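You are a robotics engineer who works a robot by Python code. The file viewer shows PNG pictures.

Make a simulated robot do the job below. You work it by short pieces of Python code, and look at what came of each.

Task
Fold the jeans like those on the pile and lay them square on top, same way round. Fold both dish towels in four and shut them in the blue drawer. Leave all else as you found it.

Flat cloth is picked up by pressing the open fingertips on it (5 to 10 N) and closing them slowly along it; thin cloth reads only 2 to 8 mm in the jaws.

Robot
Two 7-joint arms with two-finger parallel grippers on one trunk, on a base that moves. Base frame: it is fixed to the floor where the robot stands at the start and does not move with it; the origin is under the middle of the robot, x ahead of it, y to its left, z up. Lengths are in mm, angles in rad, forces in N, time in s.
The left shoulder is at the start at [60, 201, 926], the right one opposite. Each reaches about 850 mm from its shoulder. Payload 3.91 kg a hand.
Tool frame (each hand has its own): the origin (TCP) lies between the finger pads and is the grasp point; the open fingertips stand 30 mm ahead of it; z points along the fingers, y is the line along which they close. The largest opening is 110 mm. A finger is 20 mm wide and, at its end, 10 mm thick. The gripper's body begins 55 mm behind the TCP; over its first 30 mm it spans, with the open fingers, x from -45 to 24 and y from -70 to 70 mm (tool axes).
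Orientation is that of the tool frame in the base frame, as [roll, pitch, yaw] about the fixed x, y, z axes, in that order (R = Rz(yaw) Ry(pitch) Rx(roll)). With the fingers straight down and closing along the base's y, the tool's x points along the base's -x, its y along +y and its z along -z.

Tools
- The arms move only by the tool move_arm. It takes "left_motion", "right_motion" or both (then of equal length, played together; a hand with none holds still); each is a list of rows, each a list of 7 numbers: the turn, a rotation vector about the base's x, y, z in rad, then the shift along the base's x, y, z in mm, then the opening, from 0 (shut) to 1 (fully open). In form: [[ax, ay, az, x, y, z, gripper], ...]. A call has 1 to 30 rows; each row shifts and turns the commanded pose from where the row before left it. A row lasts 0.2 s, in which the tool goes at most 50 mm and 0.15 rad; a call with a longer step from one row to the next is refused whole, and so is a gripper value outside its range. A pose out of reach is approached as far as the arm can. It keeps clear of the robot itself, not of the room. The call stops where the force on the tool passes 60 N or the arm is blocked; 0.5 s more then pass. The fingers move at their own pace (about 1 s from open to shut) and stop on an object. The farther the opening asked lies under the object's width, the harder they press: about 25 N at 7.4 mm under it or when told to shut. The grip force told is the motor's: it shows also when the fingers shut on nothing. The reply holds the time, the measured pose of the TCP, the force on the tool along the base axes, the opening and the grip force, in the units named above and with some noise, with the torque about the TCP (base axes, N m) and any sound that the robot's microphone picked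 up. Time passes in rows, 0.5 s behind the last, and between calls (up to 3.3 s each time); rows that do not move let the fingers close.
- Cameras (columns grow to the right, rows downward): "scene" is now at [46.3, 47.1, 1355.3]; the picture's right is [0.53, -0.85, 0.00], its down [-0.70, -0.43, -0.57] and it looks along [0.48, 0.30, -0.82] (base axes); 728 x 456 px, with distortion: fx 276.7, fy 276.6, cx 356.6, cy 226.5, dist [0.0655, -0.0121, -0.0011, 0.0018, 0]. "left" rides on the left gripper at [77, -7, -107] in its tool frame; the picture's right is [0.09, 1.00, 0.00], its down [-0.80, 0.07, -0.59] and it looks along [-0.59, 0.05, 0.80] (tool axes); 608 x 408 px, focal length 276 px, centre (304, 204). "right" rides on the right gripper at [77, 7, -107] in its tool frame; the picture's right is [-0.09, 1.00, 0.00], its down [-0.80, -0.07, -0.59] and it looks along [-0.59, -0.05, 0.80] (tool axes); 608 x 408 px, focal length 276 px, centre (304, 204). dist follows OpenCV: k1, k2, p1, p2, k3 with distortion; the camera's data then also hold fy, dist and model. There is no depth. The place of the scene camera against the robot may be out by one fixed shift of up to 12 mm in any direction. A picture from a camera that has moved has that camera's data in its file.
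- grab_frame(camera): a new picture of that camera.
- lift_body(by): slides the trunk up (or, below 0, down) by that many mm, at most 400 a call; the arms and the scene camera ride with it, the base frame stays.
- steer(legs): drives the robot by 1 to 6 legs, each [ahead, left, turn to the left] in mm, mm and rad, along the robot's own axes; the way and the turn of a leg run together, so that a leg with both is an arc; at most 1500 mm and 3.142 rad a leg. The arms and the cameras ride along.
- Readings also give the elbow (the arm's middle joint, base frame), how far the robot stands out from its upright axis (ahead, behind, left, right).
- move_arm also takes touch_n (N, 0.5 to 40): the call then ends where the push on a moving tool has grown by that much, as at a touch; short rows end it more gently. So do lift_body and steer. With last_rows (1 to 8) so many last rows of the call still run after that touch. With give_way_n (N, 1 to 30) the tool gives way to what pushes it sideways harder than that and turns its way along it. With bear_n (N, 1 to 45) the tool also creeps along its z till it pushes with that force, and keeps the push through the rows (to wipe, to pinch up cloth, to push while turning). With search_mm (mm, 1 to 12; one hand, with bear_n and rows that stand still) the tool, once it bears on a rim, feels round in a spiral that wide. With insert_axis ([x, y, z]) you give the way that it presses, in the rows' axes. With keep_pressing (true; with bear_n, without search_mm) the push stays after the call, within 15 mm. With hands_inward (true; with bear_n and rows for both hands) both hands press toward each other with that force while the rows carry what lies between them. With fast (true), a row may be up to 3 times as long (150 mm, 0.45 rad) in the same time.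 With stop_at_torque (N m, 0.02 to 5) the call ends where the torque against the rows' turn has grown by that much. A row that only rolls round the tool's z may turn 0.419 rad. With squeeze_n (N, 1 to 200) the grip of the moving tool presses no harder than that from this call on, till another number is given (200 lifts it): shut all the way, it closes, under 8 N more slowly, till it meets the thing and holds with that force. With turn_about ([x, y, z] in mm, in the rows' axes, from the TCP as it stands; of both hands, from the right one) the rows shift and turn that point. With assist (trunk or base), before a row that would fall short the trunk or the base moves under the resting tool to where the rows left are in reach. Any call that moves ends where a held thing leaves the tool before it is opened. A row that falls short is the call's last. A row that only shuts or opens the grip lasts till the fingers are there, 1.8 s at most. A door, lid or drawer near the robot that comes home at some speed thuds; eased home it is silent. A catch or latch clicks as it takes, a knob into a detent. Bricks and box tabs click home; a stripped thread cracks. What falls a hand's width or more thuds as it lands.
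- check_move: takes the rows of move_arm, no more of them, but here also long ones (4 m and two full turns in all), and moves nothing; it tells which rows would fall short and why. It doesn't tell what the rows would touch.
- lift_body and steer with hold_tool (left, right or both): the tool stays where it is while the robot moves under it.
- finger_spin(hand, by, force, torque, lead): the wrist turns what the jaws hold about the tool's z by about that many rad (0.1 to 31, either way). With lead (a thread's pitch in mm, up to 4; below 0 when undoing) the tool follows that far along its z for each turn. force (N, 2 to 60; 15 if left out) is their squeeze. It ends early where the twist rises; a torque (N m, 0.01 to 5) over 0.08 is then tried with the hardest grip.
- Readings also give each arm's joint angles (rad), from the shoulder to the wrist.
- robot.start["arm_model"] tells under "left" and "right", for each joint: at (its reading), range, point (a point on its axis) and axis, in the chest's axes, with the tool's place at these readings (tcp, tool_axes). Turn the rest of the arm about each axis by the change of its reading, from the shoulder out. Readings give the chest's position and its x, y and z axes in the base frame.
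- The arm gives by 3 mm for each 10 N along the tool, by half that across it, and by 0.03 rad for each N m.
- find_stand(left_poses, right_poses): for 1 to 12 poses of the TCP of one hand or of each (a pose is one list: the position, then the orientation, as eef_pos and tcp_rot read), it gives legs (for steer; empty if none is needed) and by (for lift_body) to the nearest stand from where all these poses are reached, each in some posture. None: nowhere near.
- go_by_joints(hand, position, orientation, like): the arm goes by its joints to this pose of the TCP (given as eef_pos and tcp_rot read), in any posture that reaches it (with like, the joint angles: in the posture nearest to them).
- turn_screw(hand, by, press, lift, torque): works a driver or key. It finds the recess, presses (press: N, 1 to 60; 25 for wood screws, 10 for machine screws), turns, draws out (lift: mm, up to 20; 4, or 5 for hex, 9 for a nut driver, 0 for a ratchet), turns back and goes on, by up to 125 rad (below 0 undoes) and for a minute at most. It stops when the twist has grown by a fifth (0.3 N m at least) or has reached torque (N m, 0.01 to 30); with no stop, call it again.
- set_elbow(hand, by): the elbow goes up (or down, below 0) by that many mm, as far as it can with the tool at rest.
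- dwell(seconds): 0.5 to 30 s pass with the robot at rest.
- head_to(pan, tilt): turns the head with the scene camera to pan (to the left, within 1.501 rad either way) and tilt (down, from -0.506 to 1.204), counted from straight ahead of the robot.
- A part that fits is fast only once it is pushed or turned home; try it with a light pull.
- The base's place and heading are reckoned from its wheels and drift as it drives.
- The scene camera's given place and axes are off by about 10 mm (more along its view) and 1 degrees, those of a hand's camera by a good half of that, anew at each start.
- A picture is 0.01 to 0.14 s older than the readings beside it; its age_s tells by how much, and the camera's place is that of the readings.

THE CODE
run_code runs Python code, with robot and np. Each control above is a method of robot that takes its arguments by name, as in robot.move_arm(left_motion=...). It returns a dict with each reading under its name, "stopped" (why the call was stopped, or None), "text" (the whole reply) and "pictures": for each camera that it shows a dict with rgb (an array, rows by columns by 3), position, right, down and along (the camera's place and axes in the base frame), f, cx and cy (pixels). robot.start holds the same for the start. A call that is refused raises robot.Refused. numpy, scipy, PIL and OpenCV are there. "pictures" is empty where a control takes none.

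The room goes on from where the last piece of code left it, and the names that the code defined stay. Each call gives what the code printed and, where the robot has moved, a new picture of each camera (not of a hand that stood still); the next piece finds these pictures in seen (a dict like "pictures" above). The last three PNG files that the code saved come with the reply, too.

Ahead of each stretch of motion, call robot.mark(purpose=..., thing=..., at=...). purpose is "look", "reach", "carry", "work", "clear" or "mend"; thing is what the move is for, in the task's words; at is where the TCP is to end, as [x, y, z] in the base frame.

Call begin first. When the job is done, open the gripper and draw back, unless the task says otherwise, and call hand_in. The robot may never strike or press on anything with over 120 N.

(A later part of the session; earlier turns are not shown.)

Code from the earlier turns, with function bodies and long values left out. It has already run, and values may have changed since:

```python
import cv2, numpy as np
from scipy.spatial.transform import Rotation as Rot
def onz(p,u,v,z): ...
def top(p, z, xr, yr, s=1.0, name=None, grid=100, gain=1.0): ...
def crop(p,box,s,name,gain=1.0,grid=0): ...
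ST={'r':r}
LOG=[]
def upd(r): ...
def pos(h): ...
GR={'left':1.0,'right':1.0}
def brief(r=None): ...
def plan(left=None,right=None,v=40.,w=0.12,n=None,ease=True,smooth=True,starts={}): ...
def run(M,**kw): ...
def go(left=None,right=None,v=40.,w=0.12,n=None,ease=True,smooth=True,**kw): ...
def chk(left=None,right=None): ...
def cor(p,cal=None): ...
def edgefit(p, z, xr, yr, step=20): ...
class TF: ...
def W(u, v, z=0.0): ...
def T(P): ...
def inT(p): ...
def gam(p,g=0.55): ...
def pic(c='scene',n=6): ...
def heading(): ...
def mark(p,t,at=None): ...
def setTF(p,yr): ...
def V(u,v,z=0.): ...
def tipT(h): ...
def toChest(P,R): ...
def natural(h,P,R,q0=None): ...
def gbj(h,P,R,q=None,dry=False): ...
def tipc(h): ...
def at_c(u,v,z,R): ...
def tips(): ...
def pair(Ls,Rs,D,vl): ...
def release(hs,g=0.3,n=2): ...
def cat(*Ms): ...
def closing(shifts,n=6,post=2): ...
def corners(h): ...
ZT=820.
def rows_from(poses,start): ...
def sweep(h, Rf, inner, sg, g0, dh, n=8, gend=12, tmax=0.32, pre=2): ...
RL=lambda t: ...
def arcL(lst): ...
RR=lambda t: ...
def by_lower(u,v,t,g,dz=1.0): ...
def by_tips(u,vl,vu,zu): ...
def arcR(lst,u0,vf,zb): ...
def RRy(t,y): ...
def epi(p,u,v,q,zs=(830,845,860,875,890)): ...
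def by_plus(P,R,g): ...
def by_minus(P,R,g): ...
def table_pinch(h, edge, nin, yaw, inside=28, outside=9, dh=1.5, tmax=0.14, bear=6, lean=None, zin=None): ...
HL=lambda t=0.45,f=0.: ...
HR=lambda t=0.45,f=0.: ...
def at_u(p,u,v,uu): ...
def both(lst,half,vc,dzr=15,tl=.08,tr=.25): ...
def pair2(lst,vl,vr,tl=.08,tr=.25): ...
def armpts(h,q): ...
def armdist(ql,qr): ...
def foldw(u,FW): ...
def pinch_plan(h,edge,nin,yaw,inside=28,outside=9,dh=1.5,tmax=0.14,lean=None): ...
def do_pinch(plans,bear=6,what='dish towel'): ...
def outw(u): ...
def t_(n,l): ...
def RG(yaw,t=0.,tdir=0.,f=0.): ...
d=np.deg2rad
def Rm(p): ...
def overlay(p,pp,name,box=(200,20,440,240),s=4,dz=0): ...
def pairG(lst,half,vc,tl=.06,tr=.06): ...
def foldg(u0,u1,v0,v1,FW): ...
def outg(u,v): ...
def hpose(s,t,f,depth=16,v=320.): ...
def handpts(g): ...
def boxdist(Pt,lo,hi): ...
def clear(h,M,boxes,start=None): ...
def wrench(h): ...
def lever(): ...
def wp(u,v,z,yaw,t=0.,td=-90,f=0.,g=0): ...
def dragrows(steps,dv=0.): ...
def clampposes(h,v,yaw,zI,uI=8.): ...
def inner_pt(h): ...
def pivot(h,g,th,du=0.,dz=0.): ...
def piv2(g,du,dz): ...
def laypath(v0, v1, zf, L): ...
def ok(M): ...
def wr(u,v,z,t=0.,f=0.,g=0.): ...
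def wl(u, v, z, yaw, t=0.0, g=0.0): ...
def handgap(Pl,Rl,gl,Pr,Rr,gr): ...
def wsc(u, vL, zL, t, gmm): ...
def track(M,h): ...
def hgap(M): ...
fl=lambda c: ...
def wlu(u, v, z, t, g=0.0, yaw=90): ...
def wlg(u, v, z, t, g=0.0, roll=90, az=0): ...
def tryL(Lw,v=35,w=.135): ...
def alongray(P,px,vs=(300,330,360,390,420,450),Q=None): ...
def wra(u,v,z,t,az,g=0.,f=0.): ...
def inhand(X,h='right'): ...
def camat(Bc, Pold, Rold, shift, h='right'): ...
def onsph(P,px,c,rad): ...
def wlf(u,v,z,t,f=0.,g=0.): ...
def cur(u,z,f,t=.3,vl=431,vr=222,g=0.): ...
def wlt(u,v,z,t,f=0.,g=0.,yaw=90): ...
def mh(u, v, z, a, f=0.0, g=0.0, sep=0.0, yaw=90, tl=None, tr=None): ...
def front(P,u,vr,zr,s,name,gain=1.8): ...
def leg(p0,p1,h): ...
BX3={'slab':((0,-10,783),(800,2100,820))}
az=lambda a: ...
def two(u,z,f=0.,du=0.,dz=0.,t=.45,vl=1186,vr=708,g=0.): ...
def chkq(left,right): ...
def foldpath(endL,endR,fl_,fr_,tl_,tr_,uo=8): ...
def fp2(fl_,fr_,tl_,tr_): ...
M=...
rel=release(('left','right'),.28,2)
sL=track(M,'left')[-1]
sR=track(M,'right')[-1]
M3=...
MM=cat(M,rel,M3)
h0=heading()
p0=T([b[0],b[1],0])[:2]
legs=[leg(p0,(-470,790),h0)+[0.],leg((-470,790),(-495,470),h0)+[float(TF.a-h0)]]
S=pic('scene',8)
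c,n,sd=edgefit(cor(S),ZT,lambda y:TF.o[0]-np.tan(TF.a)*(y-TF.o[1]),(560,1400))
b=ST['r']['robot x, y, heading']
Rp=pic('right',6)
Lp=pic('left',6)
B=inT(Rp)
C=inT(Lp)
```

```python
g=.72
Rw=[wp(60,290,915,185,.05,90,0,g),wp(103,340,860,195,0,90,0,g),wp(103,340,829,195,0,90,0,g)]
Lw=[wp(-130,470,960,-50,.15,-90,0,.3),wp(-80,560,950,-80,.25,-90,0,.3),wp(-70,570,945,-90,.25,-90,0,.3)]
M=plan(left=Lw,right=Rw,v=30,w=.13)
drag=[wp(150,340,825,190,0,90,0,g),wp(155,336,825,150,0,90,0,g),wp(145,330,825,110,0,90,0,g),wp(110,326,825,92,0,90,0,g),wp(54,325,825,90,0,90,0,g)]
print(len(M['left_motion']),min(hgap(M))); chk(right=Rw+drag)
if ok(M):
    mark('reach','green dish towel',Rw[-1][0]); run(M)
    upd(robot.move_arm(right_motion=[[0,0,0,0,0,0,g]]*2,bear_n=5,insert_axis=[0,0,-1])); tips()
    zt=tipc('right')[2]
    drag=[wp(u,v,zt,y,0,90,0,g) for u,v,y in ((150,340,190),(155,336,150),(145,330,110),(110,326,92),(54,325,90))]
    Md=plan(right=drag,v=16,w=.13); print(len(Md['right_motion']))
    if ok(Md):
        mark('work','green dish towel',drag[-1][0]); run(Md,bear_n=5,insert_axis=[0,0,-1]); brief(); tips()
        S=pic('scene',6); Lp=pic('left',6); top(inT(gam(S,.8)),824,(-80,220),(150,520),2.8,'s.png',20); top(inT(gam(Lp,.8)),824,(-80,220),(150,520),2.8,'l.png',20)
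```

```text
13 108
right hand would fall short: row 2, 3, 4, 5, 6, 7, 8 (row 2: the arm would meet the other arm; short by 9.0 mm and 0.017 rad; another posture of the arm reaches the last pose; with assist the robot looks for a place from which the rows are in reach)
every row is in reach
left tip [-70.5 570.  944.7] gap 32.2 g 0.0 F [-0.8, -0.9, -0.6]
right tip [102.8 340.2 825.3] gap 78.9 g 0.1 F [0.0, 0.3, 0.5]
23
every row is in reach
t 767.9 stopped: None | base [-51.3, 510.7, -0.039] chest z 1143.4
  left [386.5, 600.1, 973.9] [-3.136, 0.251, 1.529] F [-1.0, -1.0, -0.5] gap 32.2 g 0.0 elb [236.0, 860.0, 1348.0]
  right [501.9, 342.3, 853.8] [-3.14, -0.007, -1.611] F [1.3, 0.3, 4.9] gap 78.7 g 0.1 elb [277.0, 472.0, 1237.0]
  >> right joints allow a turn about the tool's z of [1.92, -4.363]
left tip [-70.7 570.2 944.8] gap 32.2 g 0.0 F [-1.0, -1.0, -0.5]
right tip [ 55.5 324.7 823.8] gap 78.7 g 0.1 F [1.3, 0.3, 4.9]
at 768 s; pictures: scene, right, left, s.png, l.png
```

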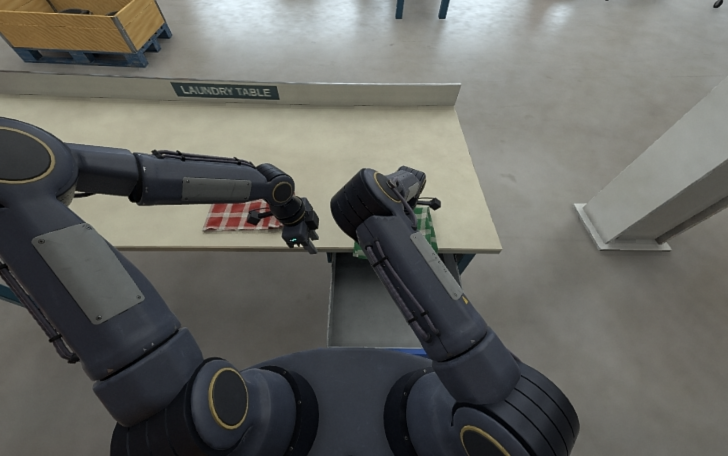

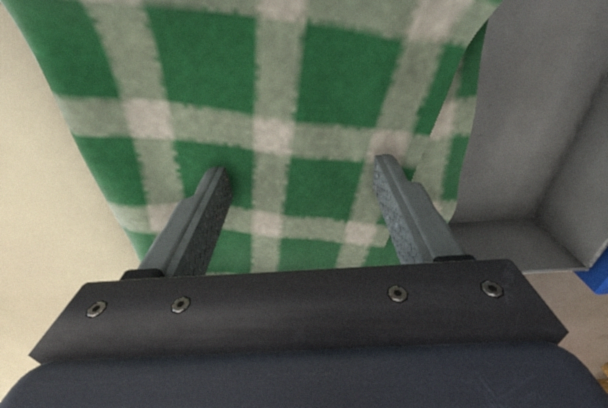

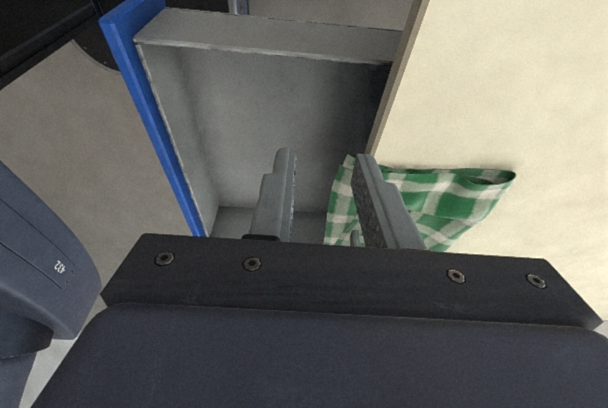

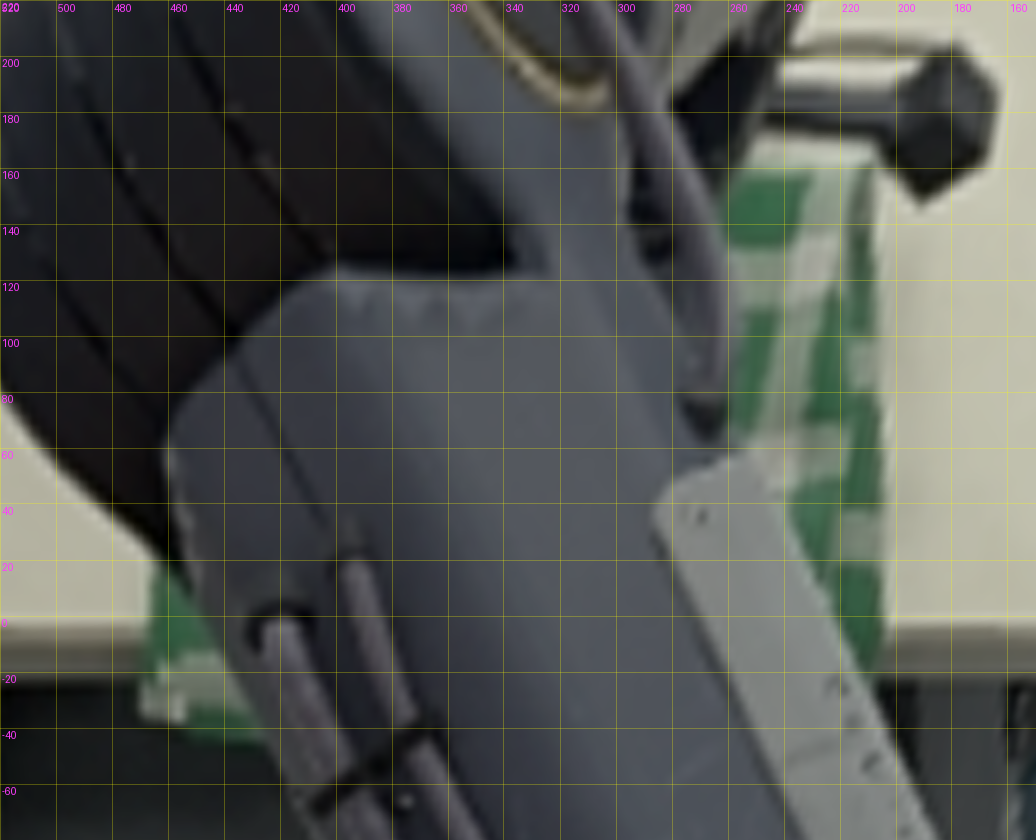

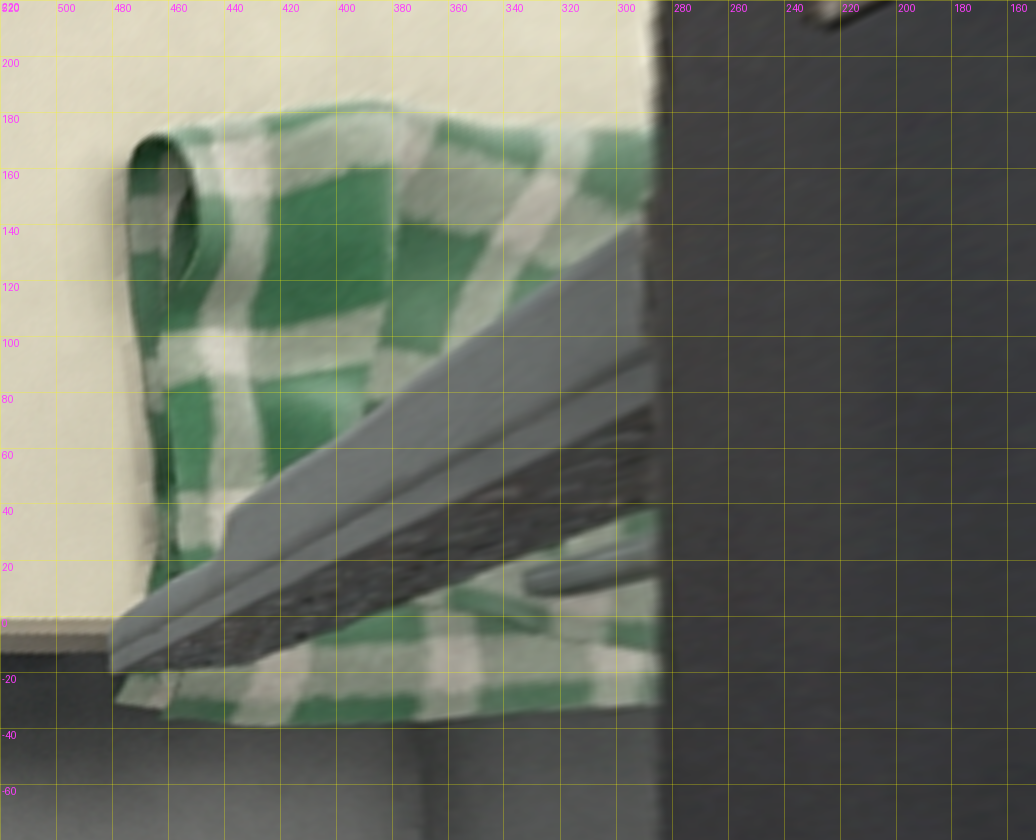

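```python
for r in LOG:
    if 424<r['t']<500:
        o=[]
        for h in ('left','right'):
            R=Rot.from_euler('xyz',r[h+'_tcp_rot']); Rt=(Rot.from_euler('z',-TF.a)*R).as_matrix()
            o.append((T(np.array(r[h+'_eef_pos'])+30*R.as_matrix()[:,2]).round().astype(int).tolist(),'z',Rt[:,2].round(2).tolist(),r[h+'_finger_gap']))
        print(r['t'],*o)
import linecache
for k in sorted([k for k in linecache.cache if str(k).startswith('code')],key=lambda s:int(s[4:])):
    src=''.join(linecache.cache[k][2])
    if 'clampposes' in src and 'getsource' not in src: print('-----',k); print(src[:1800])
```

```text
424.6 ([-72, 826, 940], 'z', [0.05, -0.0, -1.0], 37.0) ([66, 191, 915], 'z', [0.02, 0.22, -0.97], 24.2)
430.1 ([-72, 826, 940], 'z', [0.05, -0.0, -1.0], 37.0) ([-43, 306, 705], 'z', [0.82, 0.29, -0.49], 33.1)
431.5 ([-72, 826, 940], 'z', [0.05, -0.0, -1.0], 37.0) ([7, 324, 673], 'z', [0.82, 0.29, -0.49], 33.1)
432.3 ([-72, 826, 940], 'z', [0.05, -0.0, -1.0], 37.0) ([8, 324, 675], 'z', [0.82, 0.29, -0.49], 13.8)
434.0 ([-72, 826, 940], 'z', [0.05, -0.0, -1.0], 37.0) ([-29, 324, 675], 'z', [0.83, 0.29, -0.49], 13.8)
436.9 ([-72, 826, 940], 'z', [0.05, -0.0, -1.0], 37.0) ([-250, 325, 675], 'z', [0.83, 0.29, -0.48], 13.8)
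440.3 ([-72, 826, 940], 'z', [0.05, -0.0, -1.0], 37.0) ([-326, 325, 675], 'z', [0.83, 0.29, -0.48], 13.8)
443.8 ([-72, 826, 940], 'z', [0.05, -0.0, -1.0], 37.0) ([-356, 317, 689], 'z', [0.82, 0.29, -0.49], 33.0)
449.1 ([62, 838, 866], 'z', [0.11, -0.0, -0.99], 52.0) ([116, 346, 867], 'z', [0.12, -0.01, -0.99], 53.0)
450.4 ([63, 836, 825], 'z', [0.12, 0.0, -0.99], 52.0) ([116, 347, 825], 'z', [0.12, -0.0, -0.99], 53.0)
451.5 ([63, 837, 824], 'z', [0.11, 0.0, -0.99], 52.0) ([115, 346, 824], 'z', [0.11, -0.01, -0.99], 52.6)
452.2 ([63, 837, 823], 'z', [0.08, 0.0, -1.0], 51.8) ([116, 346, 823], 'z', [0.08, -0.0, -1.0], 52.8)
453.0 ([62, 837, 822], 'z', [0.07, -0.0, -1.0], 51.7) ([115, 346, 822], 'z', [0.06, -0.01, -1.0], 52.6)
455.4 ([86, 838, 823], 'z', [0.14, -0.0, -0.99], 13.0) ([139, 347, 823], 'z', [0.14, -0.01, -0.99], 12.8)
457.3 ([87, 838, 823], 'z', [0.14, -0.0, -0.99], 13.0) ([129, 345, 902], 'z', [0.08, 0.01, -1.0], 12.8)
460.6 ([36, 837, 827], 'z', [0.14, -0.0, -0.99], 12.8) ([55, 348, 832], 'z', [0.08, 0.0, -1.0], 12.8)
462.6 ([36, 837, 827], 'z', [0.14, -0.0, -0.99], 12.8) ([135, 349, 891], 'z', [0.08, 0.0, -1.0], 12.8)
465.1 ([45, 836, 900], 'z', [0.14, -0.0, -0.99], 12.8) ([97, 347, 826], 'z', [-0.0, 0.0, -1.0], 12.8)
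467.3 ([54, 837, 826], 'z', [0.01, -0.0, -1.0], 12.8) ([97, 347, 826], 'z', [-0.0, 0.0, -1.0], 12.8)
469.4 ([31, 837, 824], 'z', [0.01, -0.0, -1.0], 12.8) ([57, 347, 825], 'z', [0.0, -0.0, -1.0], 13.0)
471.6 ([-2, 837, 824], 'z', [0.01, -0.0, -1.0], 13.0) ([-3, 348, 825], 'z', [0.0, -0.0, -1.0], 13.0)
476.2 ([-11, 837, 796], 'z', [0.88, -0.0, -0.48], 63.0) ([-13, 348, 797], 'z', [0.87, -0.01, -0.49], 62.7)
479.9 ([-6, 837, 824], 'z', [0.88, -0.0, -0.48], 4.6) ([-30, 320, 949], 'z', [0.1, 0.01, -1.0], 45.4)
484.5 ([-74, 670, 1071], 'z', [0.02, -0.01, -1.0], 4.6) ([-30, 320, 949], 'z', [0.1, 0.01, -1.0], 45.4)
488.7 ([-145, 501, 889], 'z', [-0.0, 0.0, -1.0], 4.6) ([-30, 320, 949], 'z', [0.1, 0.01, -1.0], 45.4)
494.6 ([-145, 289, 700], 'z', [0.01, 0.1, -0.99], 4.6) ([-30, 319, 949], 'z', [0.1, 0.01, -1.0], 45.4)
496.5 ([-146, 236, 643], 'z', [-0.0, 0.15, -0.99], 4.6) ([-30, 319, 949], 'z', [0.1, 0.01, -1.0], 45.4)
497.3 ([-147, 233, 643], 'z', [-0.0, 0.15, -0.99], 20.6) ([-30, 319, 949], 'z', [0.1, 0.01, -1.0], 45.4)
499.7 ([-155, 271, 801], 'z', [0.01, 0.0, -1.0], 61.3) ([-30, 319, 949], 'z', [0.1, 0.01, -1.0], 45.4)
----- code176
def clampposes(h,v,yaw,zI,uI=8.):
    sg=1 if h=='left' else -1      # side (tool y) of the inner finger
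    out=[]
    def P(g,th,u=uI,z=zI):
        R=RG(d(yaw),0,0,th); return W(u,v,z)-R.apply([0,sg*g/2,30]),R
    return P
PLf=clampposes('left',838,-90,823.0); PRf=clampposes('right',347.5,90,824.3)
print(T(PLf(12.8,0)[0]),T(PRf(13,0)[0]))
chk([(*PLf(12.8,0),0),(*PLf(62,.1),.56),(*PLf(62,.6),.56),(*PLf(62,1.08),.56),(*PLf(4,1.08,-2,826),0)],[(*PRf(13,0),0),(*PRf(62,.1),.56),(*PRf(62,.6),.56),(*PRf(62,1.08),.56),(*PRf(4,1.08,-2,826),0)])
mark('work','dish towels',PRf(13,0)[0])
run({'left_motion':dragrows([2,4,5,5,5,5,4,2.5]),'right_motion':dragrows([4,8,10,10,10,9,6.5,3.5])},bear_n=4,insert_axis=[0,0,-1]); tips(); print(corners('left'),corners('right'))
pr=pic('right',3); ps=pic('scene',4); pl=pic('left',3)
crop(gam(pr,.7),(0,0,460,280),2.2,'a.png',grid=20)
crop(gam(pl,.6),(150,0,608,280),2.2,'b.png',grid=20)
at 768 s; pictures: none, as the robot has not moved
```

```python
PRf=clampposes('right',241,90,826.5,6.)
Rw=[wp(45,305,842,90,0,90,0,.65),(*PRf(62,.15,6,836),.56),(*PRf(62,.6,6,828),.56),(*PRf(62,1.06),.56)]
Lw=[wp(-50,550,930,-90,.2,-90,0,.33),wp(0,490,895,-90,.1,-90,0,.33),wp(22,452,870,-90,0,-90,0,.33),wp(25,448,862,-90,0,-90,0,.33)]
M=plan(left=Lw,right=Rw,v=25,w=.13); print(len(M['left_motion']),hgap(M),clear('right',M,BX3))
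if ok(M) and min(hgap(M))>25:
    mark('reach','green dish towel',Rw[-1][0]); run(M); brief(); tips()
    S=pic('scene',6); Lp=pic('left',6); Rp=pic('right',6); A=inT(S);B=inT(Rp);C=inT(Lp)
    top(inT(gam(Lp,.8)),824,(-60,120),(350,510),5,'l.png',20); crop(Rp,(100,0,500,280),2.6,'r.png',grid=20,gain=1.3); crop(S,(330,170,470,290),7,'s.png',grid=10)
```

```text
15 [158, 150, 147, 148, 148, 143, 128, 112, 99, 90, 92, 97, 105, 110, 112] {'slab': np.float64(6.3)}
every row is in reach
t 771.6 stopped: None | base [-51.3, 510.7, -0.039] chest z 1143.4
  left [476.3, 466.0, 892.1] [3.138, 0.002, 1.525] F [-0.5, -0.5, -0.3] gap 36.2 g 0.1 elb [331.0, 690.0, 1263.0]
  right [405.9, 261.5, 811.9] [-2.08, 0.0, -1.604] F [0.5, 0.6, 0.5] gap 62.9 g 0.2 elb [289.0, 477.0, 1135.0]
  >> left joints allow a turn about the tool's z of [2.443, -4.189]
  >> right joints allow a turn about the tool's z of [6.283, -2.443]
left tip [ 24.9 447.3 862.1] gap 36.2 g 0.1 F [-0.5, -0.5, -0.3]
right tip [-10.9 240.4 797.3] gap 62.9 g 0.2 F [0.5, 0.6, 0.5]
at 772 s; pictures: scene, right, left, l.png, r.png, s.png
```

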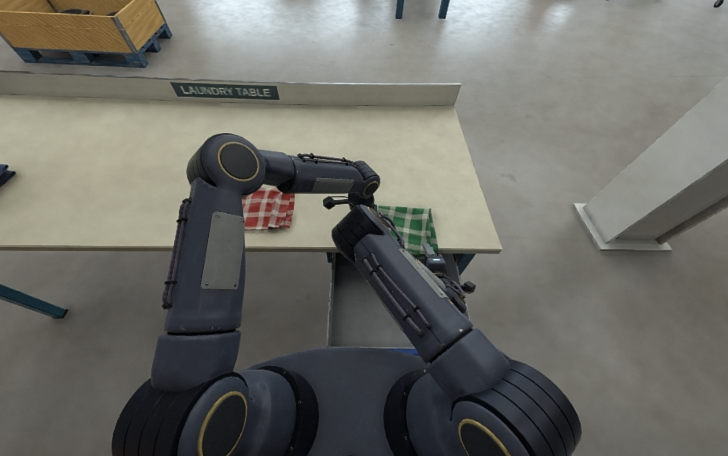

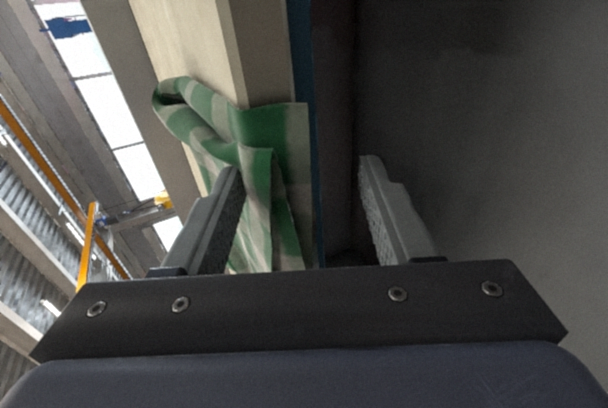

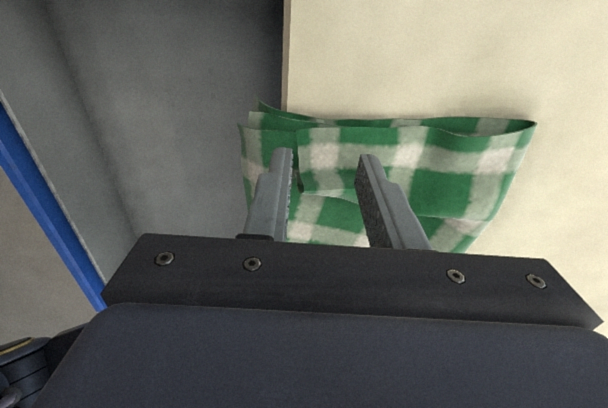

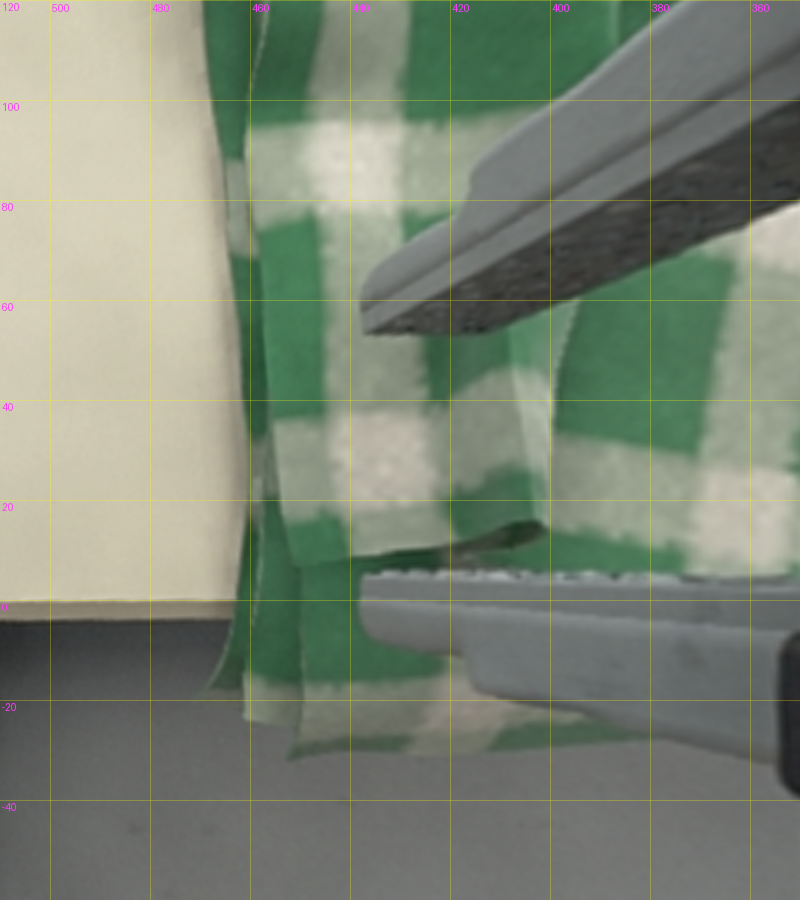

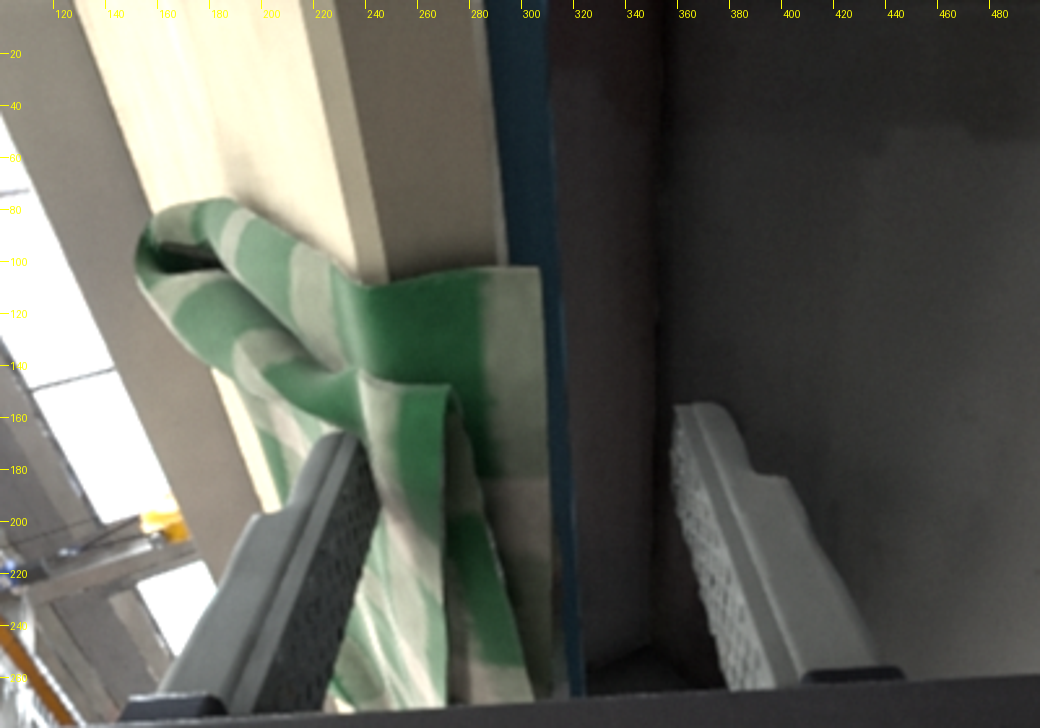

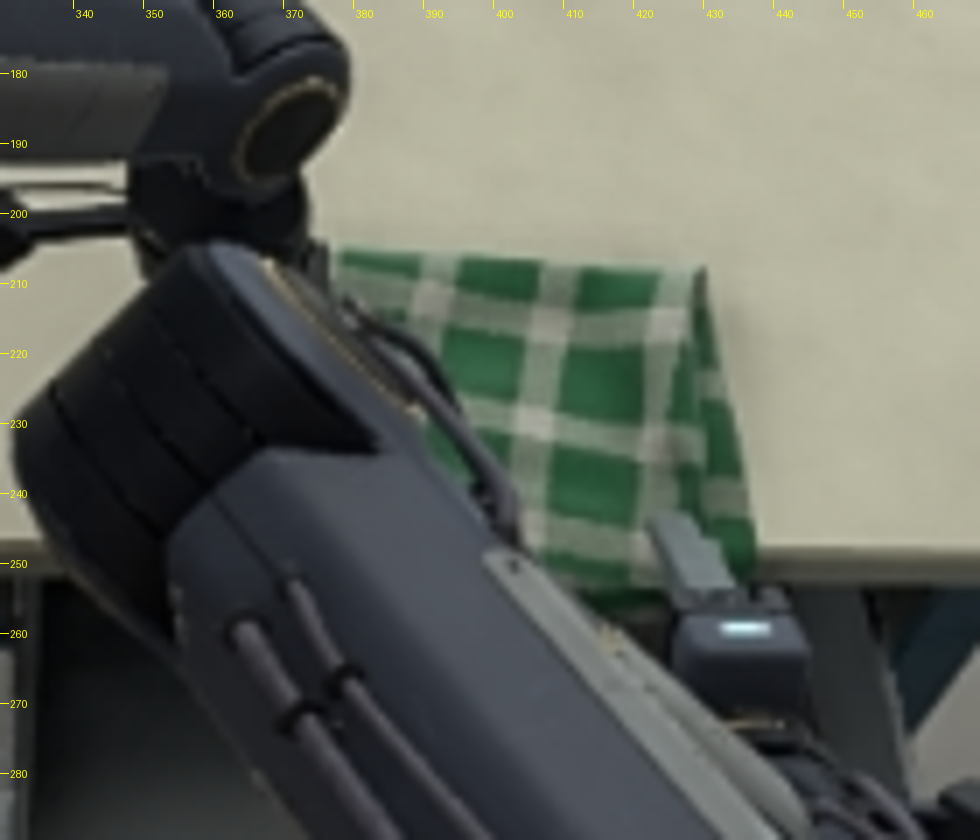

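```python
mark('reach','green dish towel',pos('right')); upd(robot.set_elbow(hand='right',by=200)); print(T(ST['r']['right_elbow']),ST['r']['right_joint angles'])
pL=pinch_plan('left',(9,437),az(0),d(-90),inside=27,outside=9,dh=0.3); pL['P'][2]+=4.5
Rw=[(*PRf(40,1.06,4,826.5),.36),(*PRf(18,1.06,1,828),.16),(*PRf(5,1.06,-1,830),0)]
M=plan(left=[(pL['P']+[0,0,18],pL['R'],pL['g']),(pL['P']+[0,0,8],pL['R'],pL['g']),(pL['P']+[0,0,2],pL['R'],pL['g'])],right=Rw,n=5,ease=False)
for r_,g_ in zip(M['right_motion'],(.45,.33,.2,.1,0.)): r_[6]=g_
M['right_motion']+=[[0]*6+[0.]]*2; M['left_motion']+=[[0]*6+[pL['g']]]*2
if ok(M):
    mark('work','green dish towel',Rw[-1][0]); run(M); tips()
    mark('mend','green dish towel',pL['P'])
    rows=pL['rows'](); rows[0][5]=0.
    run({'left_motion':rows},bear_n=3,insert_axis=[0,0,-1]); tips()
    tp=tipc('left'); go(left=[wp(tp[0],tp[1]+3,tp[2]+28,-90,0,-90,0,0)],n=3); tips()
    Lp=pic('left',6); Rp=pic('right',6); crop(Lp,(180,40,520,260),3,'l.png',grid=20,gain=1.2); crop(Rp,(150,40,430,280),3.4,'r.png',grid=20,gain=1.4)
```

```text
[-113.3  292.6 1202. ] [-0.136, 1.436, -0.52, 2.096, -0.04, -1.414, -1.398]
every row is in reach
left tip [ 18.5 437.3 827.2] gap 36.2 g 0.1 F [-0.8, -0.7, -0.3]
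right tip [ -2.1 241.1 827.9] gap 4.5 g 24.6 F [-0.8, 0.1, 2.3]
left tip [ 33.4 436.7 824.8] gap 5.0 g 2.9 F [-2.5, -1.8, 3.8]
right tip [ -2.3 241.5 827.8] gap 4.5 g 25.6 F [0.3, 1.5, 2.2]
left tip [ 33.7 440.1 851.4] gap 3.4 g 25.2 F [-1.3, -2.7, -0.9]
right tip [ -2.3 241.5 827.7] gap 4.5 g 25.3 F [0.1, 2.0, 2.4]
at 779 s; pictures: scene, right, left, l.png, r.png
```

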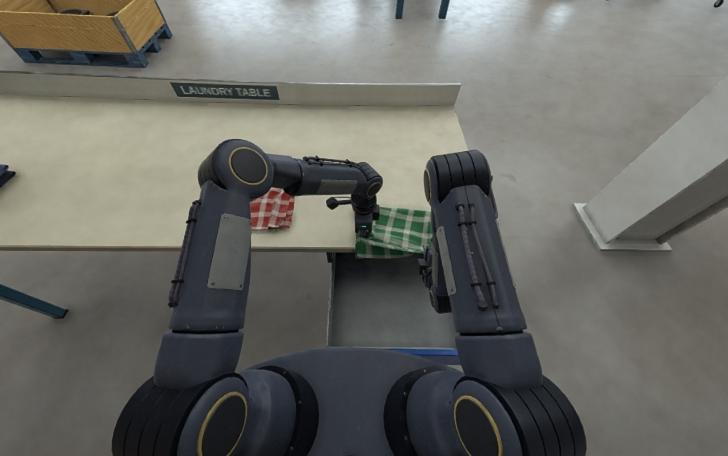

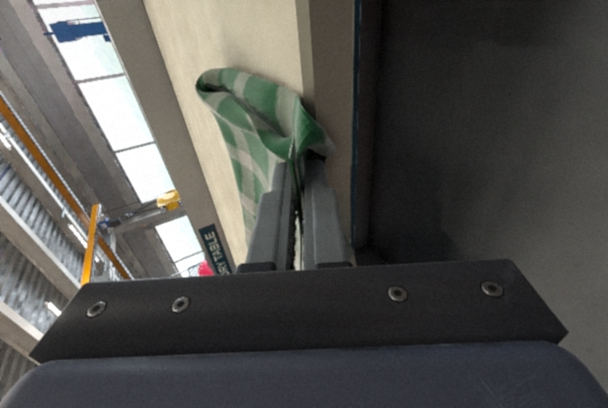

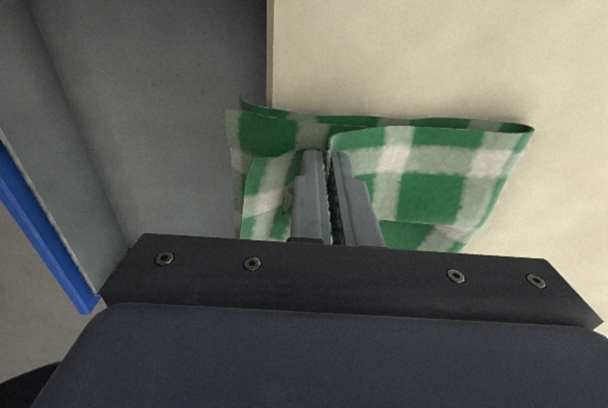

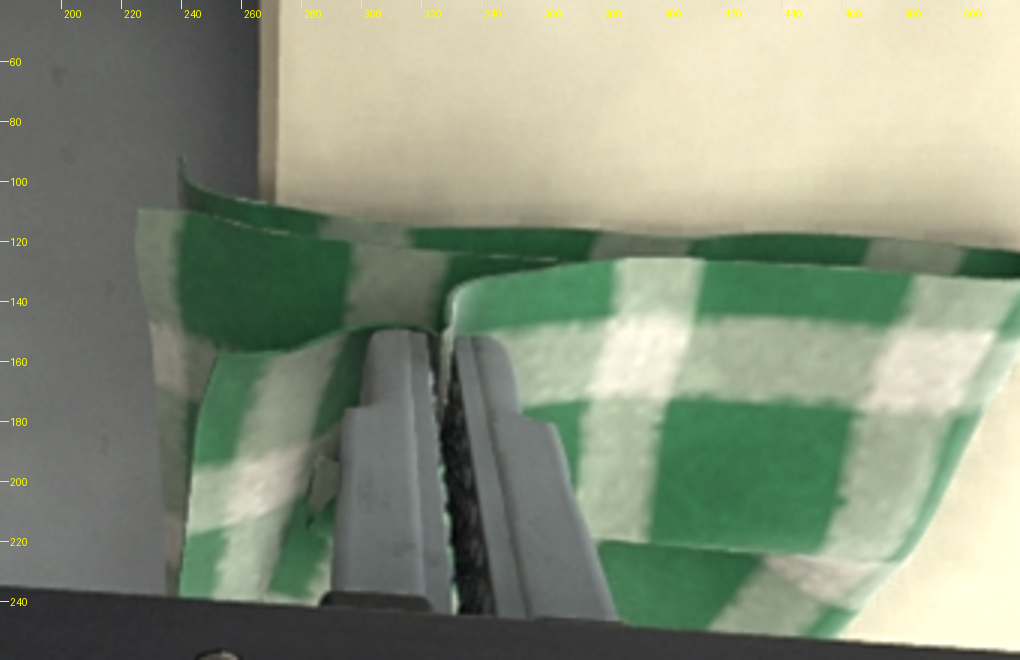

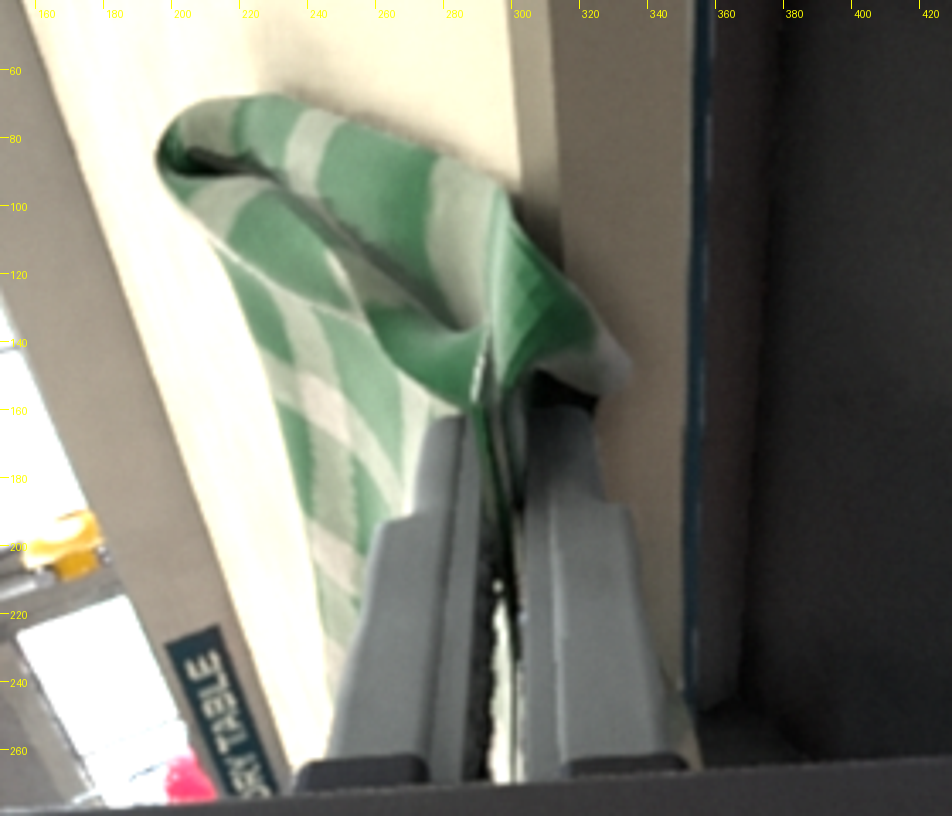

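```python
mark('mend','green dish towel',W(30,436,868))
M=plan(left=[wp(32,436,829,-90,0,-90,0,0)],n=3)
M['left_motion']+=[[0,0,0,0,0,0,.16],[0,0,0,0,0,0,.16],[0,0,0,*map(float,V(-2,0,6)),.16],[0,0,0,*map(float,V(-1,0,4)),.16],[0,0,0,0,0,0,0.],[0,0,0,0,0,0,0.],[0,0,0,0,0,0,0.]]
run(M); tips()
Lp=pic('left',6); crop(Lp,(180,40,520,260),3,'l.png',grid=20,gain=1.2)
```

```text
left tip [ 29.  436.2 838.6] gap 2.2 g 25.4 F [-1.2, -0.8, -0.7]
right tip [ -2.3 241.2 827.6] gap 4.5 g 24.9 F [-0.3, 0.4, 2.3]
at 783 s; pictures: scene, left, l.png
```

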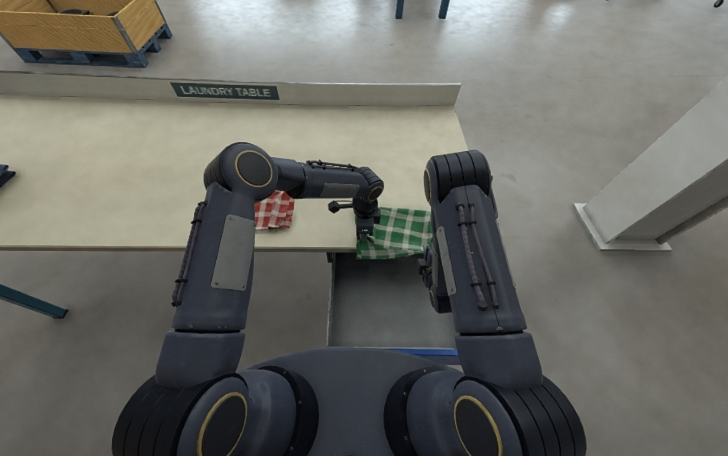

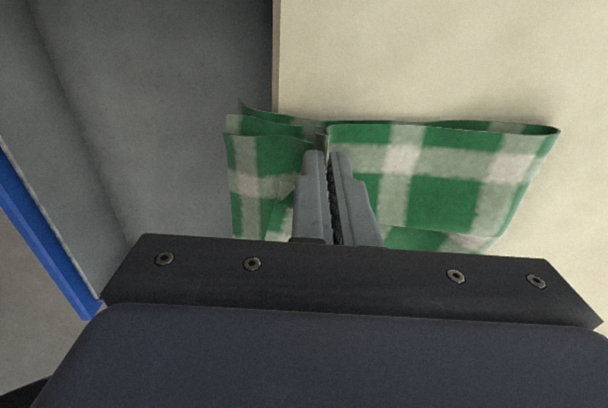

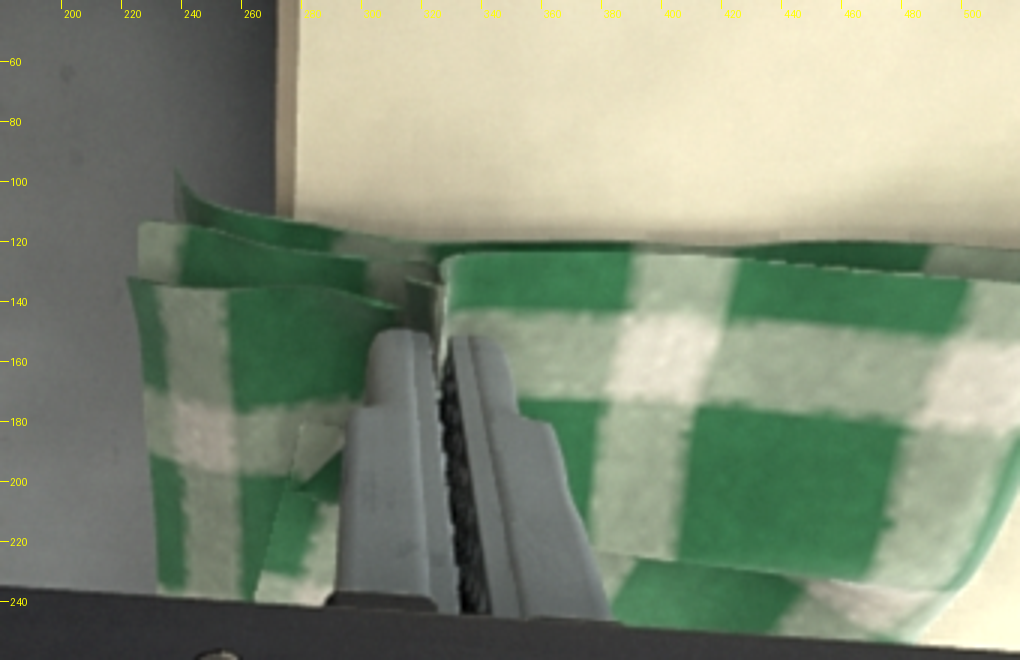

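```python
Lw=[wp(25,432,885,-90,.1,-90,.1,0),wp(8,432,925,-90,.2,-90,.3,0),wp(-14,448,895,-90,.2,-90,.5,0),wp(-14,462,850,-90,.1,-90,.6,0)]
M=plan(left=Lw,v=22,w=.12); print(len(M['left_motion']),min(hgap(M)))
if ok(M):
    mark('mend','green dish towel',Lw[-1][0]); run(M); tips()
    S=pic('scene',8); Lp=pic('left',6); crop(Lp,(140,20,520,260),2.8,'l.png',grid=20,gain=1.2); top(inT(gam(S,.8)),824,(-80,220),(170,520),2.8,'s.png',20)
```

```text
10 86
every row is in reach
left tip [-14.5 461.7 850.4] gap 2.1 g 24.6 F [-0.8, -0.8, -0.3]
right tip [ -2.4 241.1 827.7] gap 4.5 g 25.0 F [-0.4, 0.3, 2.0]
at 785 s; pictures: scene, left, l.png, s.png
```

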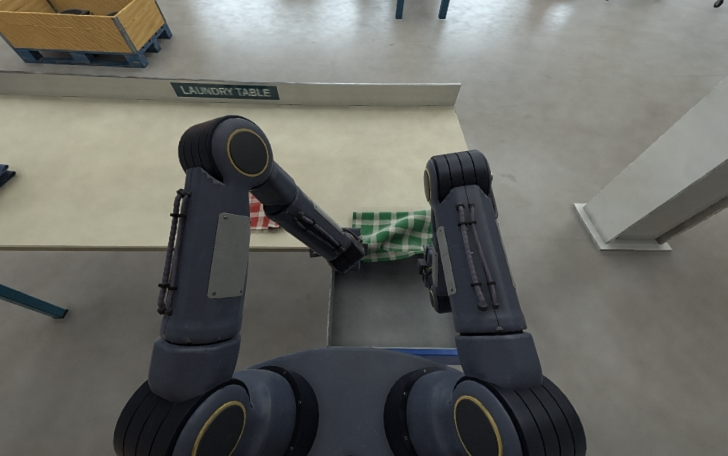

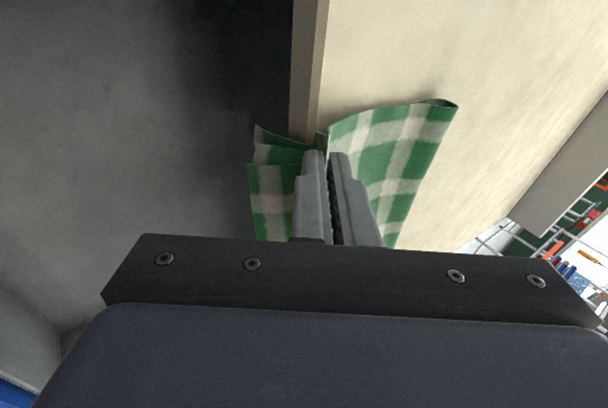

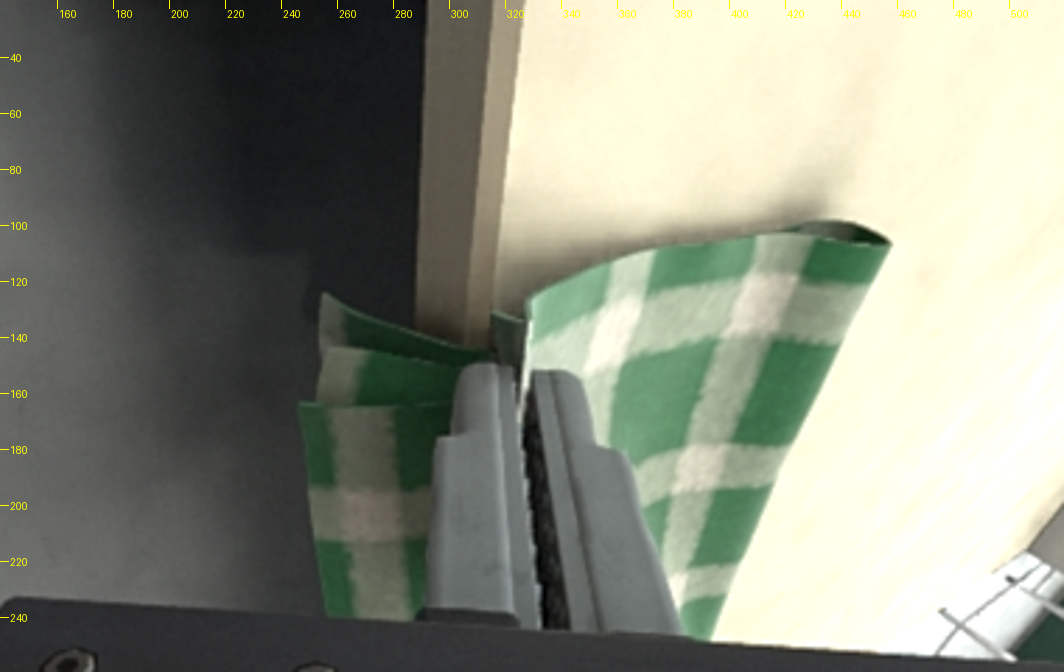

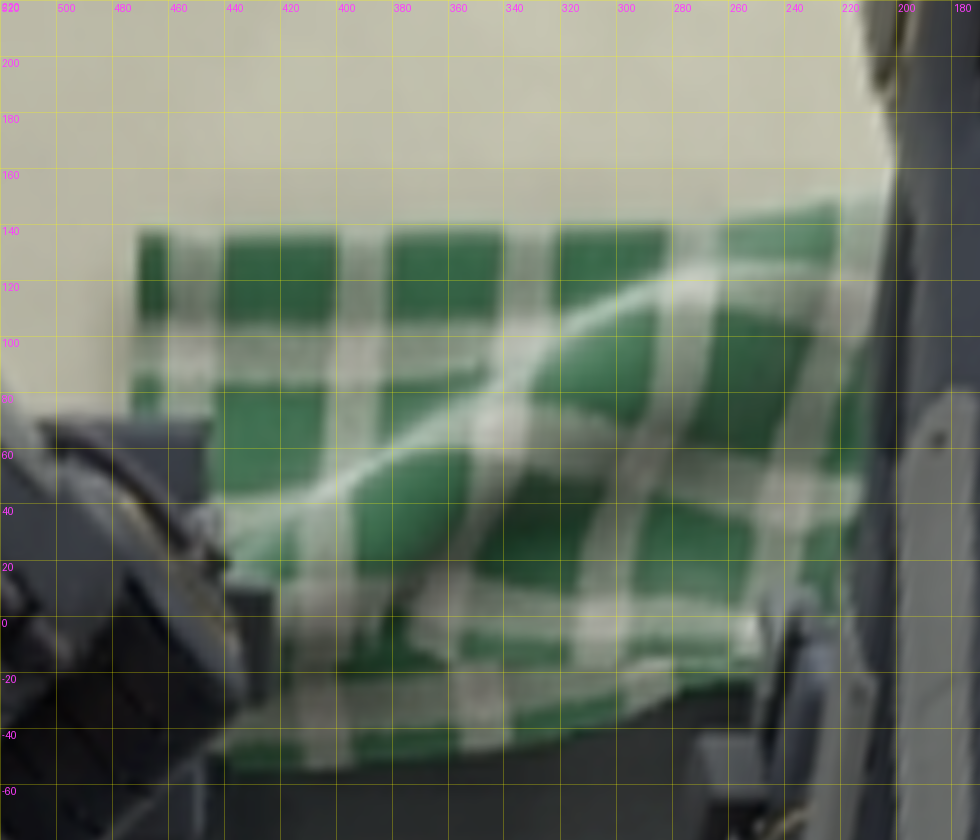

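```python
PLf=clampposes('left',426,-90,829,2.)
M1=plan(left=[wp(-22,470,836,-90,.05,-90,.55,0),wp(-27,470,826,-90,0,-90,.5,0)],n=3)
M1['left_motion']+=[[0,0,0,0,0,0,.15],[0,0,0,0,0,0,.3]]
s1=track(M1,'left')[-1]
Lw=[wp(-38,466,850,-90,0,-90,.4,.5),(*PLf(72,.25,0,848),.655),(*PLf(72,.55,2,832),.655),(*PLf(68,1.06,2,829),.62)]
M2=plan(left=Lw,v=22,w=.13,starts={'left':s1}); M=cat(M1,M2); print(len(M['left_motion']),min(hgap(M)),clear('left',M,BX3))
if ok(M) and min(hgap(M))>20:
    mark('mend','green dish towel',wp(-27,470,826,-90,0,-90,.5,0)[0]); run(M1); mark('reach','green dish towel',Lw[-1][0]); run(M2); brief(); tips()
    S=pic('scene',8); Lp=pic('left',6); crop(Lp,(140,20,520,260),2.8,'l.png',grid=20,gain=1.4); top(inT(gam(S,.8)),824,(-80,220),(170,520),2.8,'s.png',20)
```

```text
16 61 {'slab': np.float64(7.4)}
every row is in reach
t 790.4 stopped: None | base [-51.3, 510.7, -0.039] chest z 1144.7
  left [410.3, 448.4, 814.1] [2.084, 0.002, 1.534] F [-0.9, -1.0, -0.5] gap 68.6 g 0.1 elb [280.0, 509.1, 1219.0]
  right [414.5, 261.9, 842.3] [-2.082, 0.002, -1.613] F [-0.4, 0.8, 2.5] gap 4.5 g 24.9 elb [323.0, 320.0, 1238.0]
  >> left joints allow a turn about the tool's z of [1.396, -2.269]
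left tip [-14.3 427.2 799.4] gap 68.6 g 0.1 F [-0.9, -1.0, -0.5]
right tip [ -2.4 240.9 827.6] gap 4.5 g 24.9 F [-0.4, 0.8, 2.5]
at 791 s; pictures: scene, left, l.png, s.png
```

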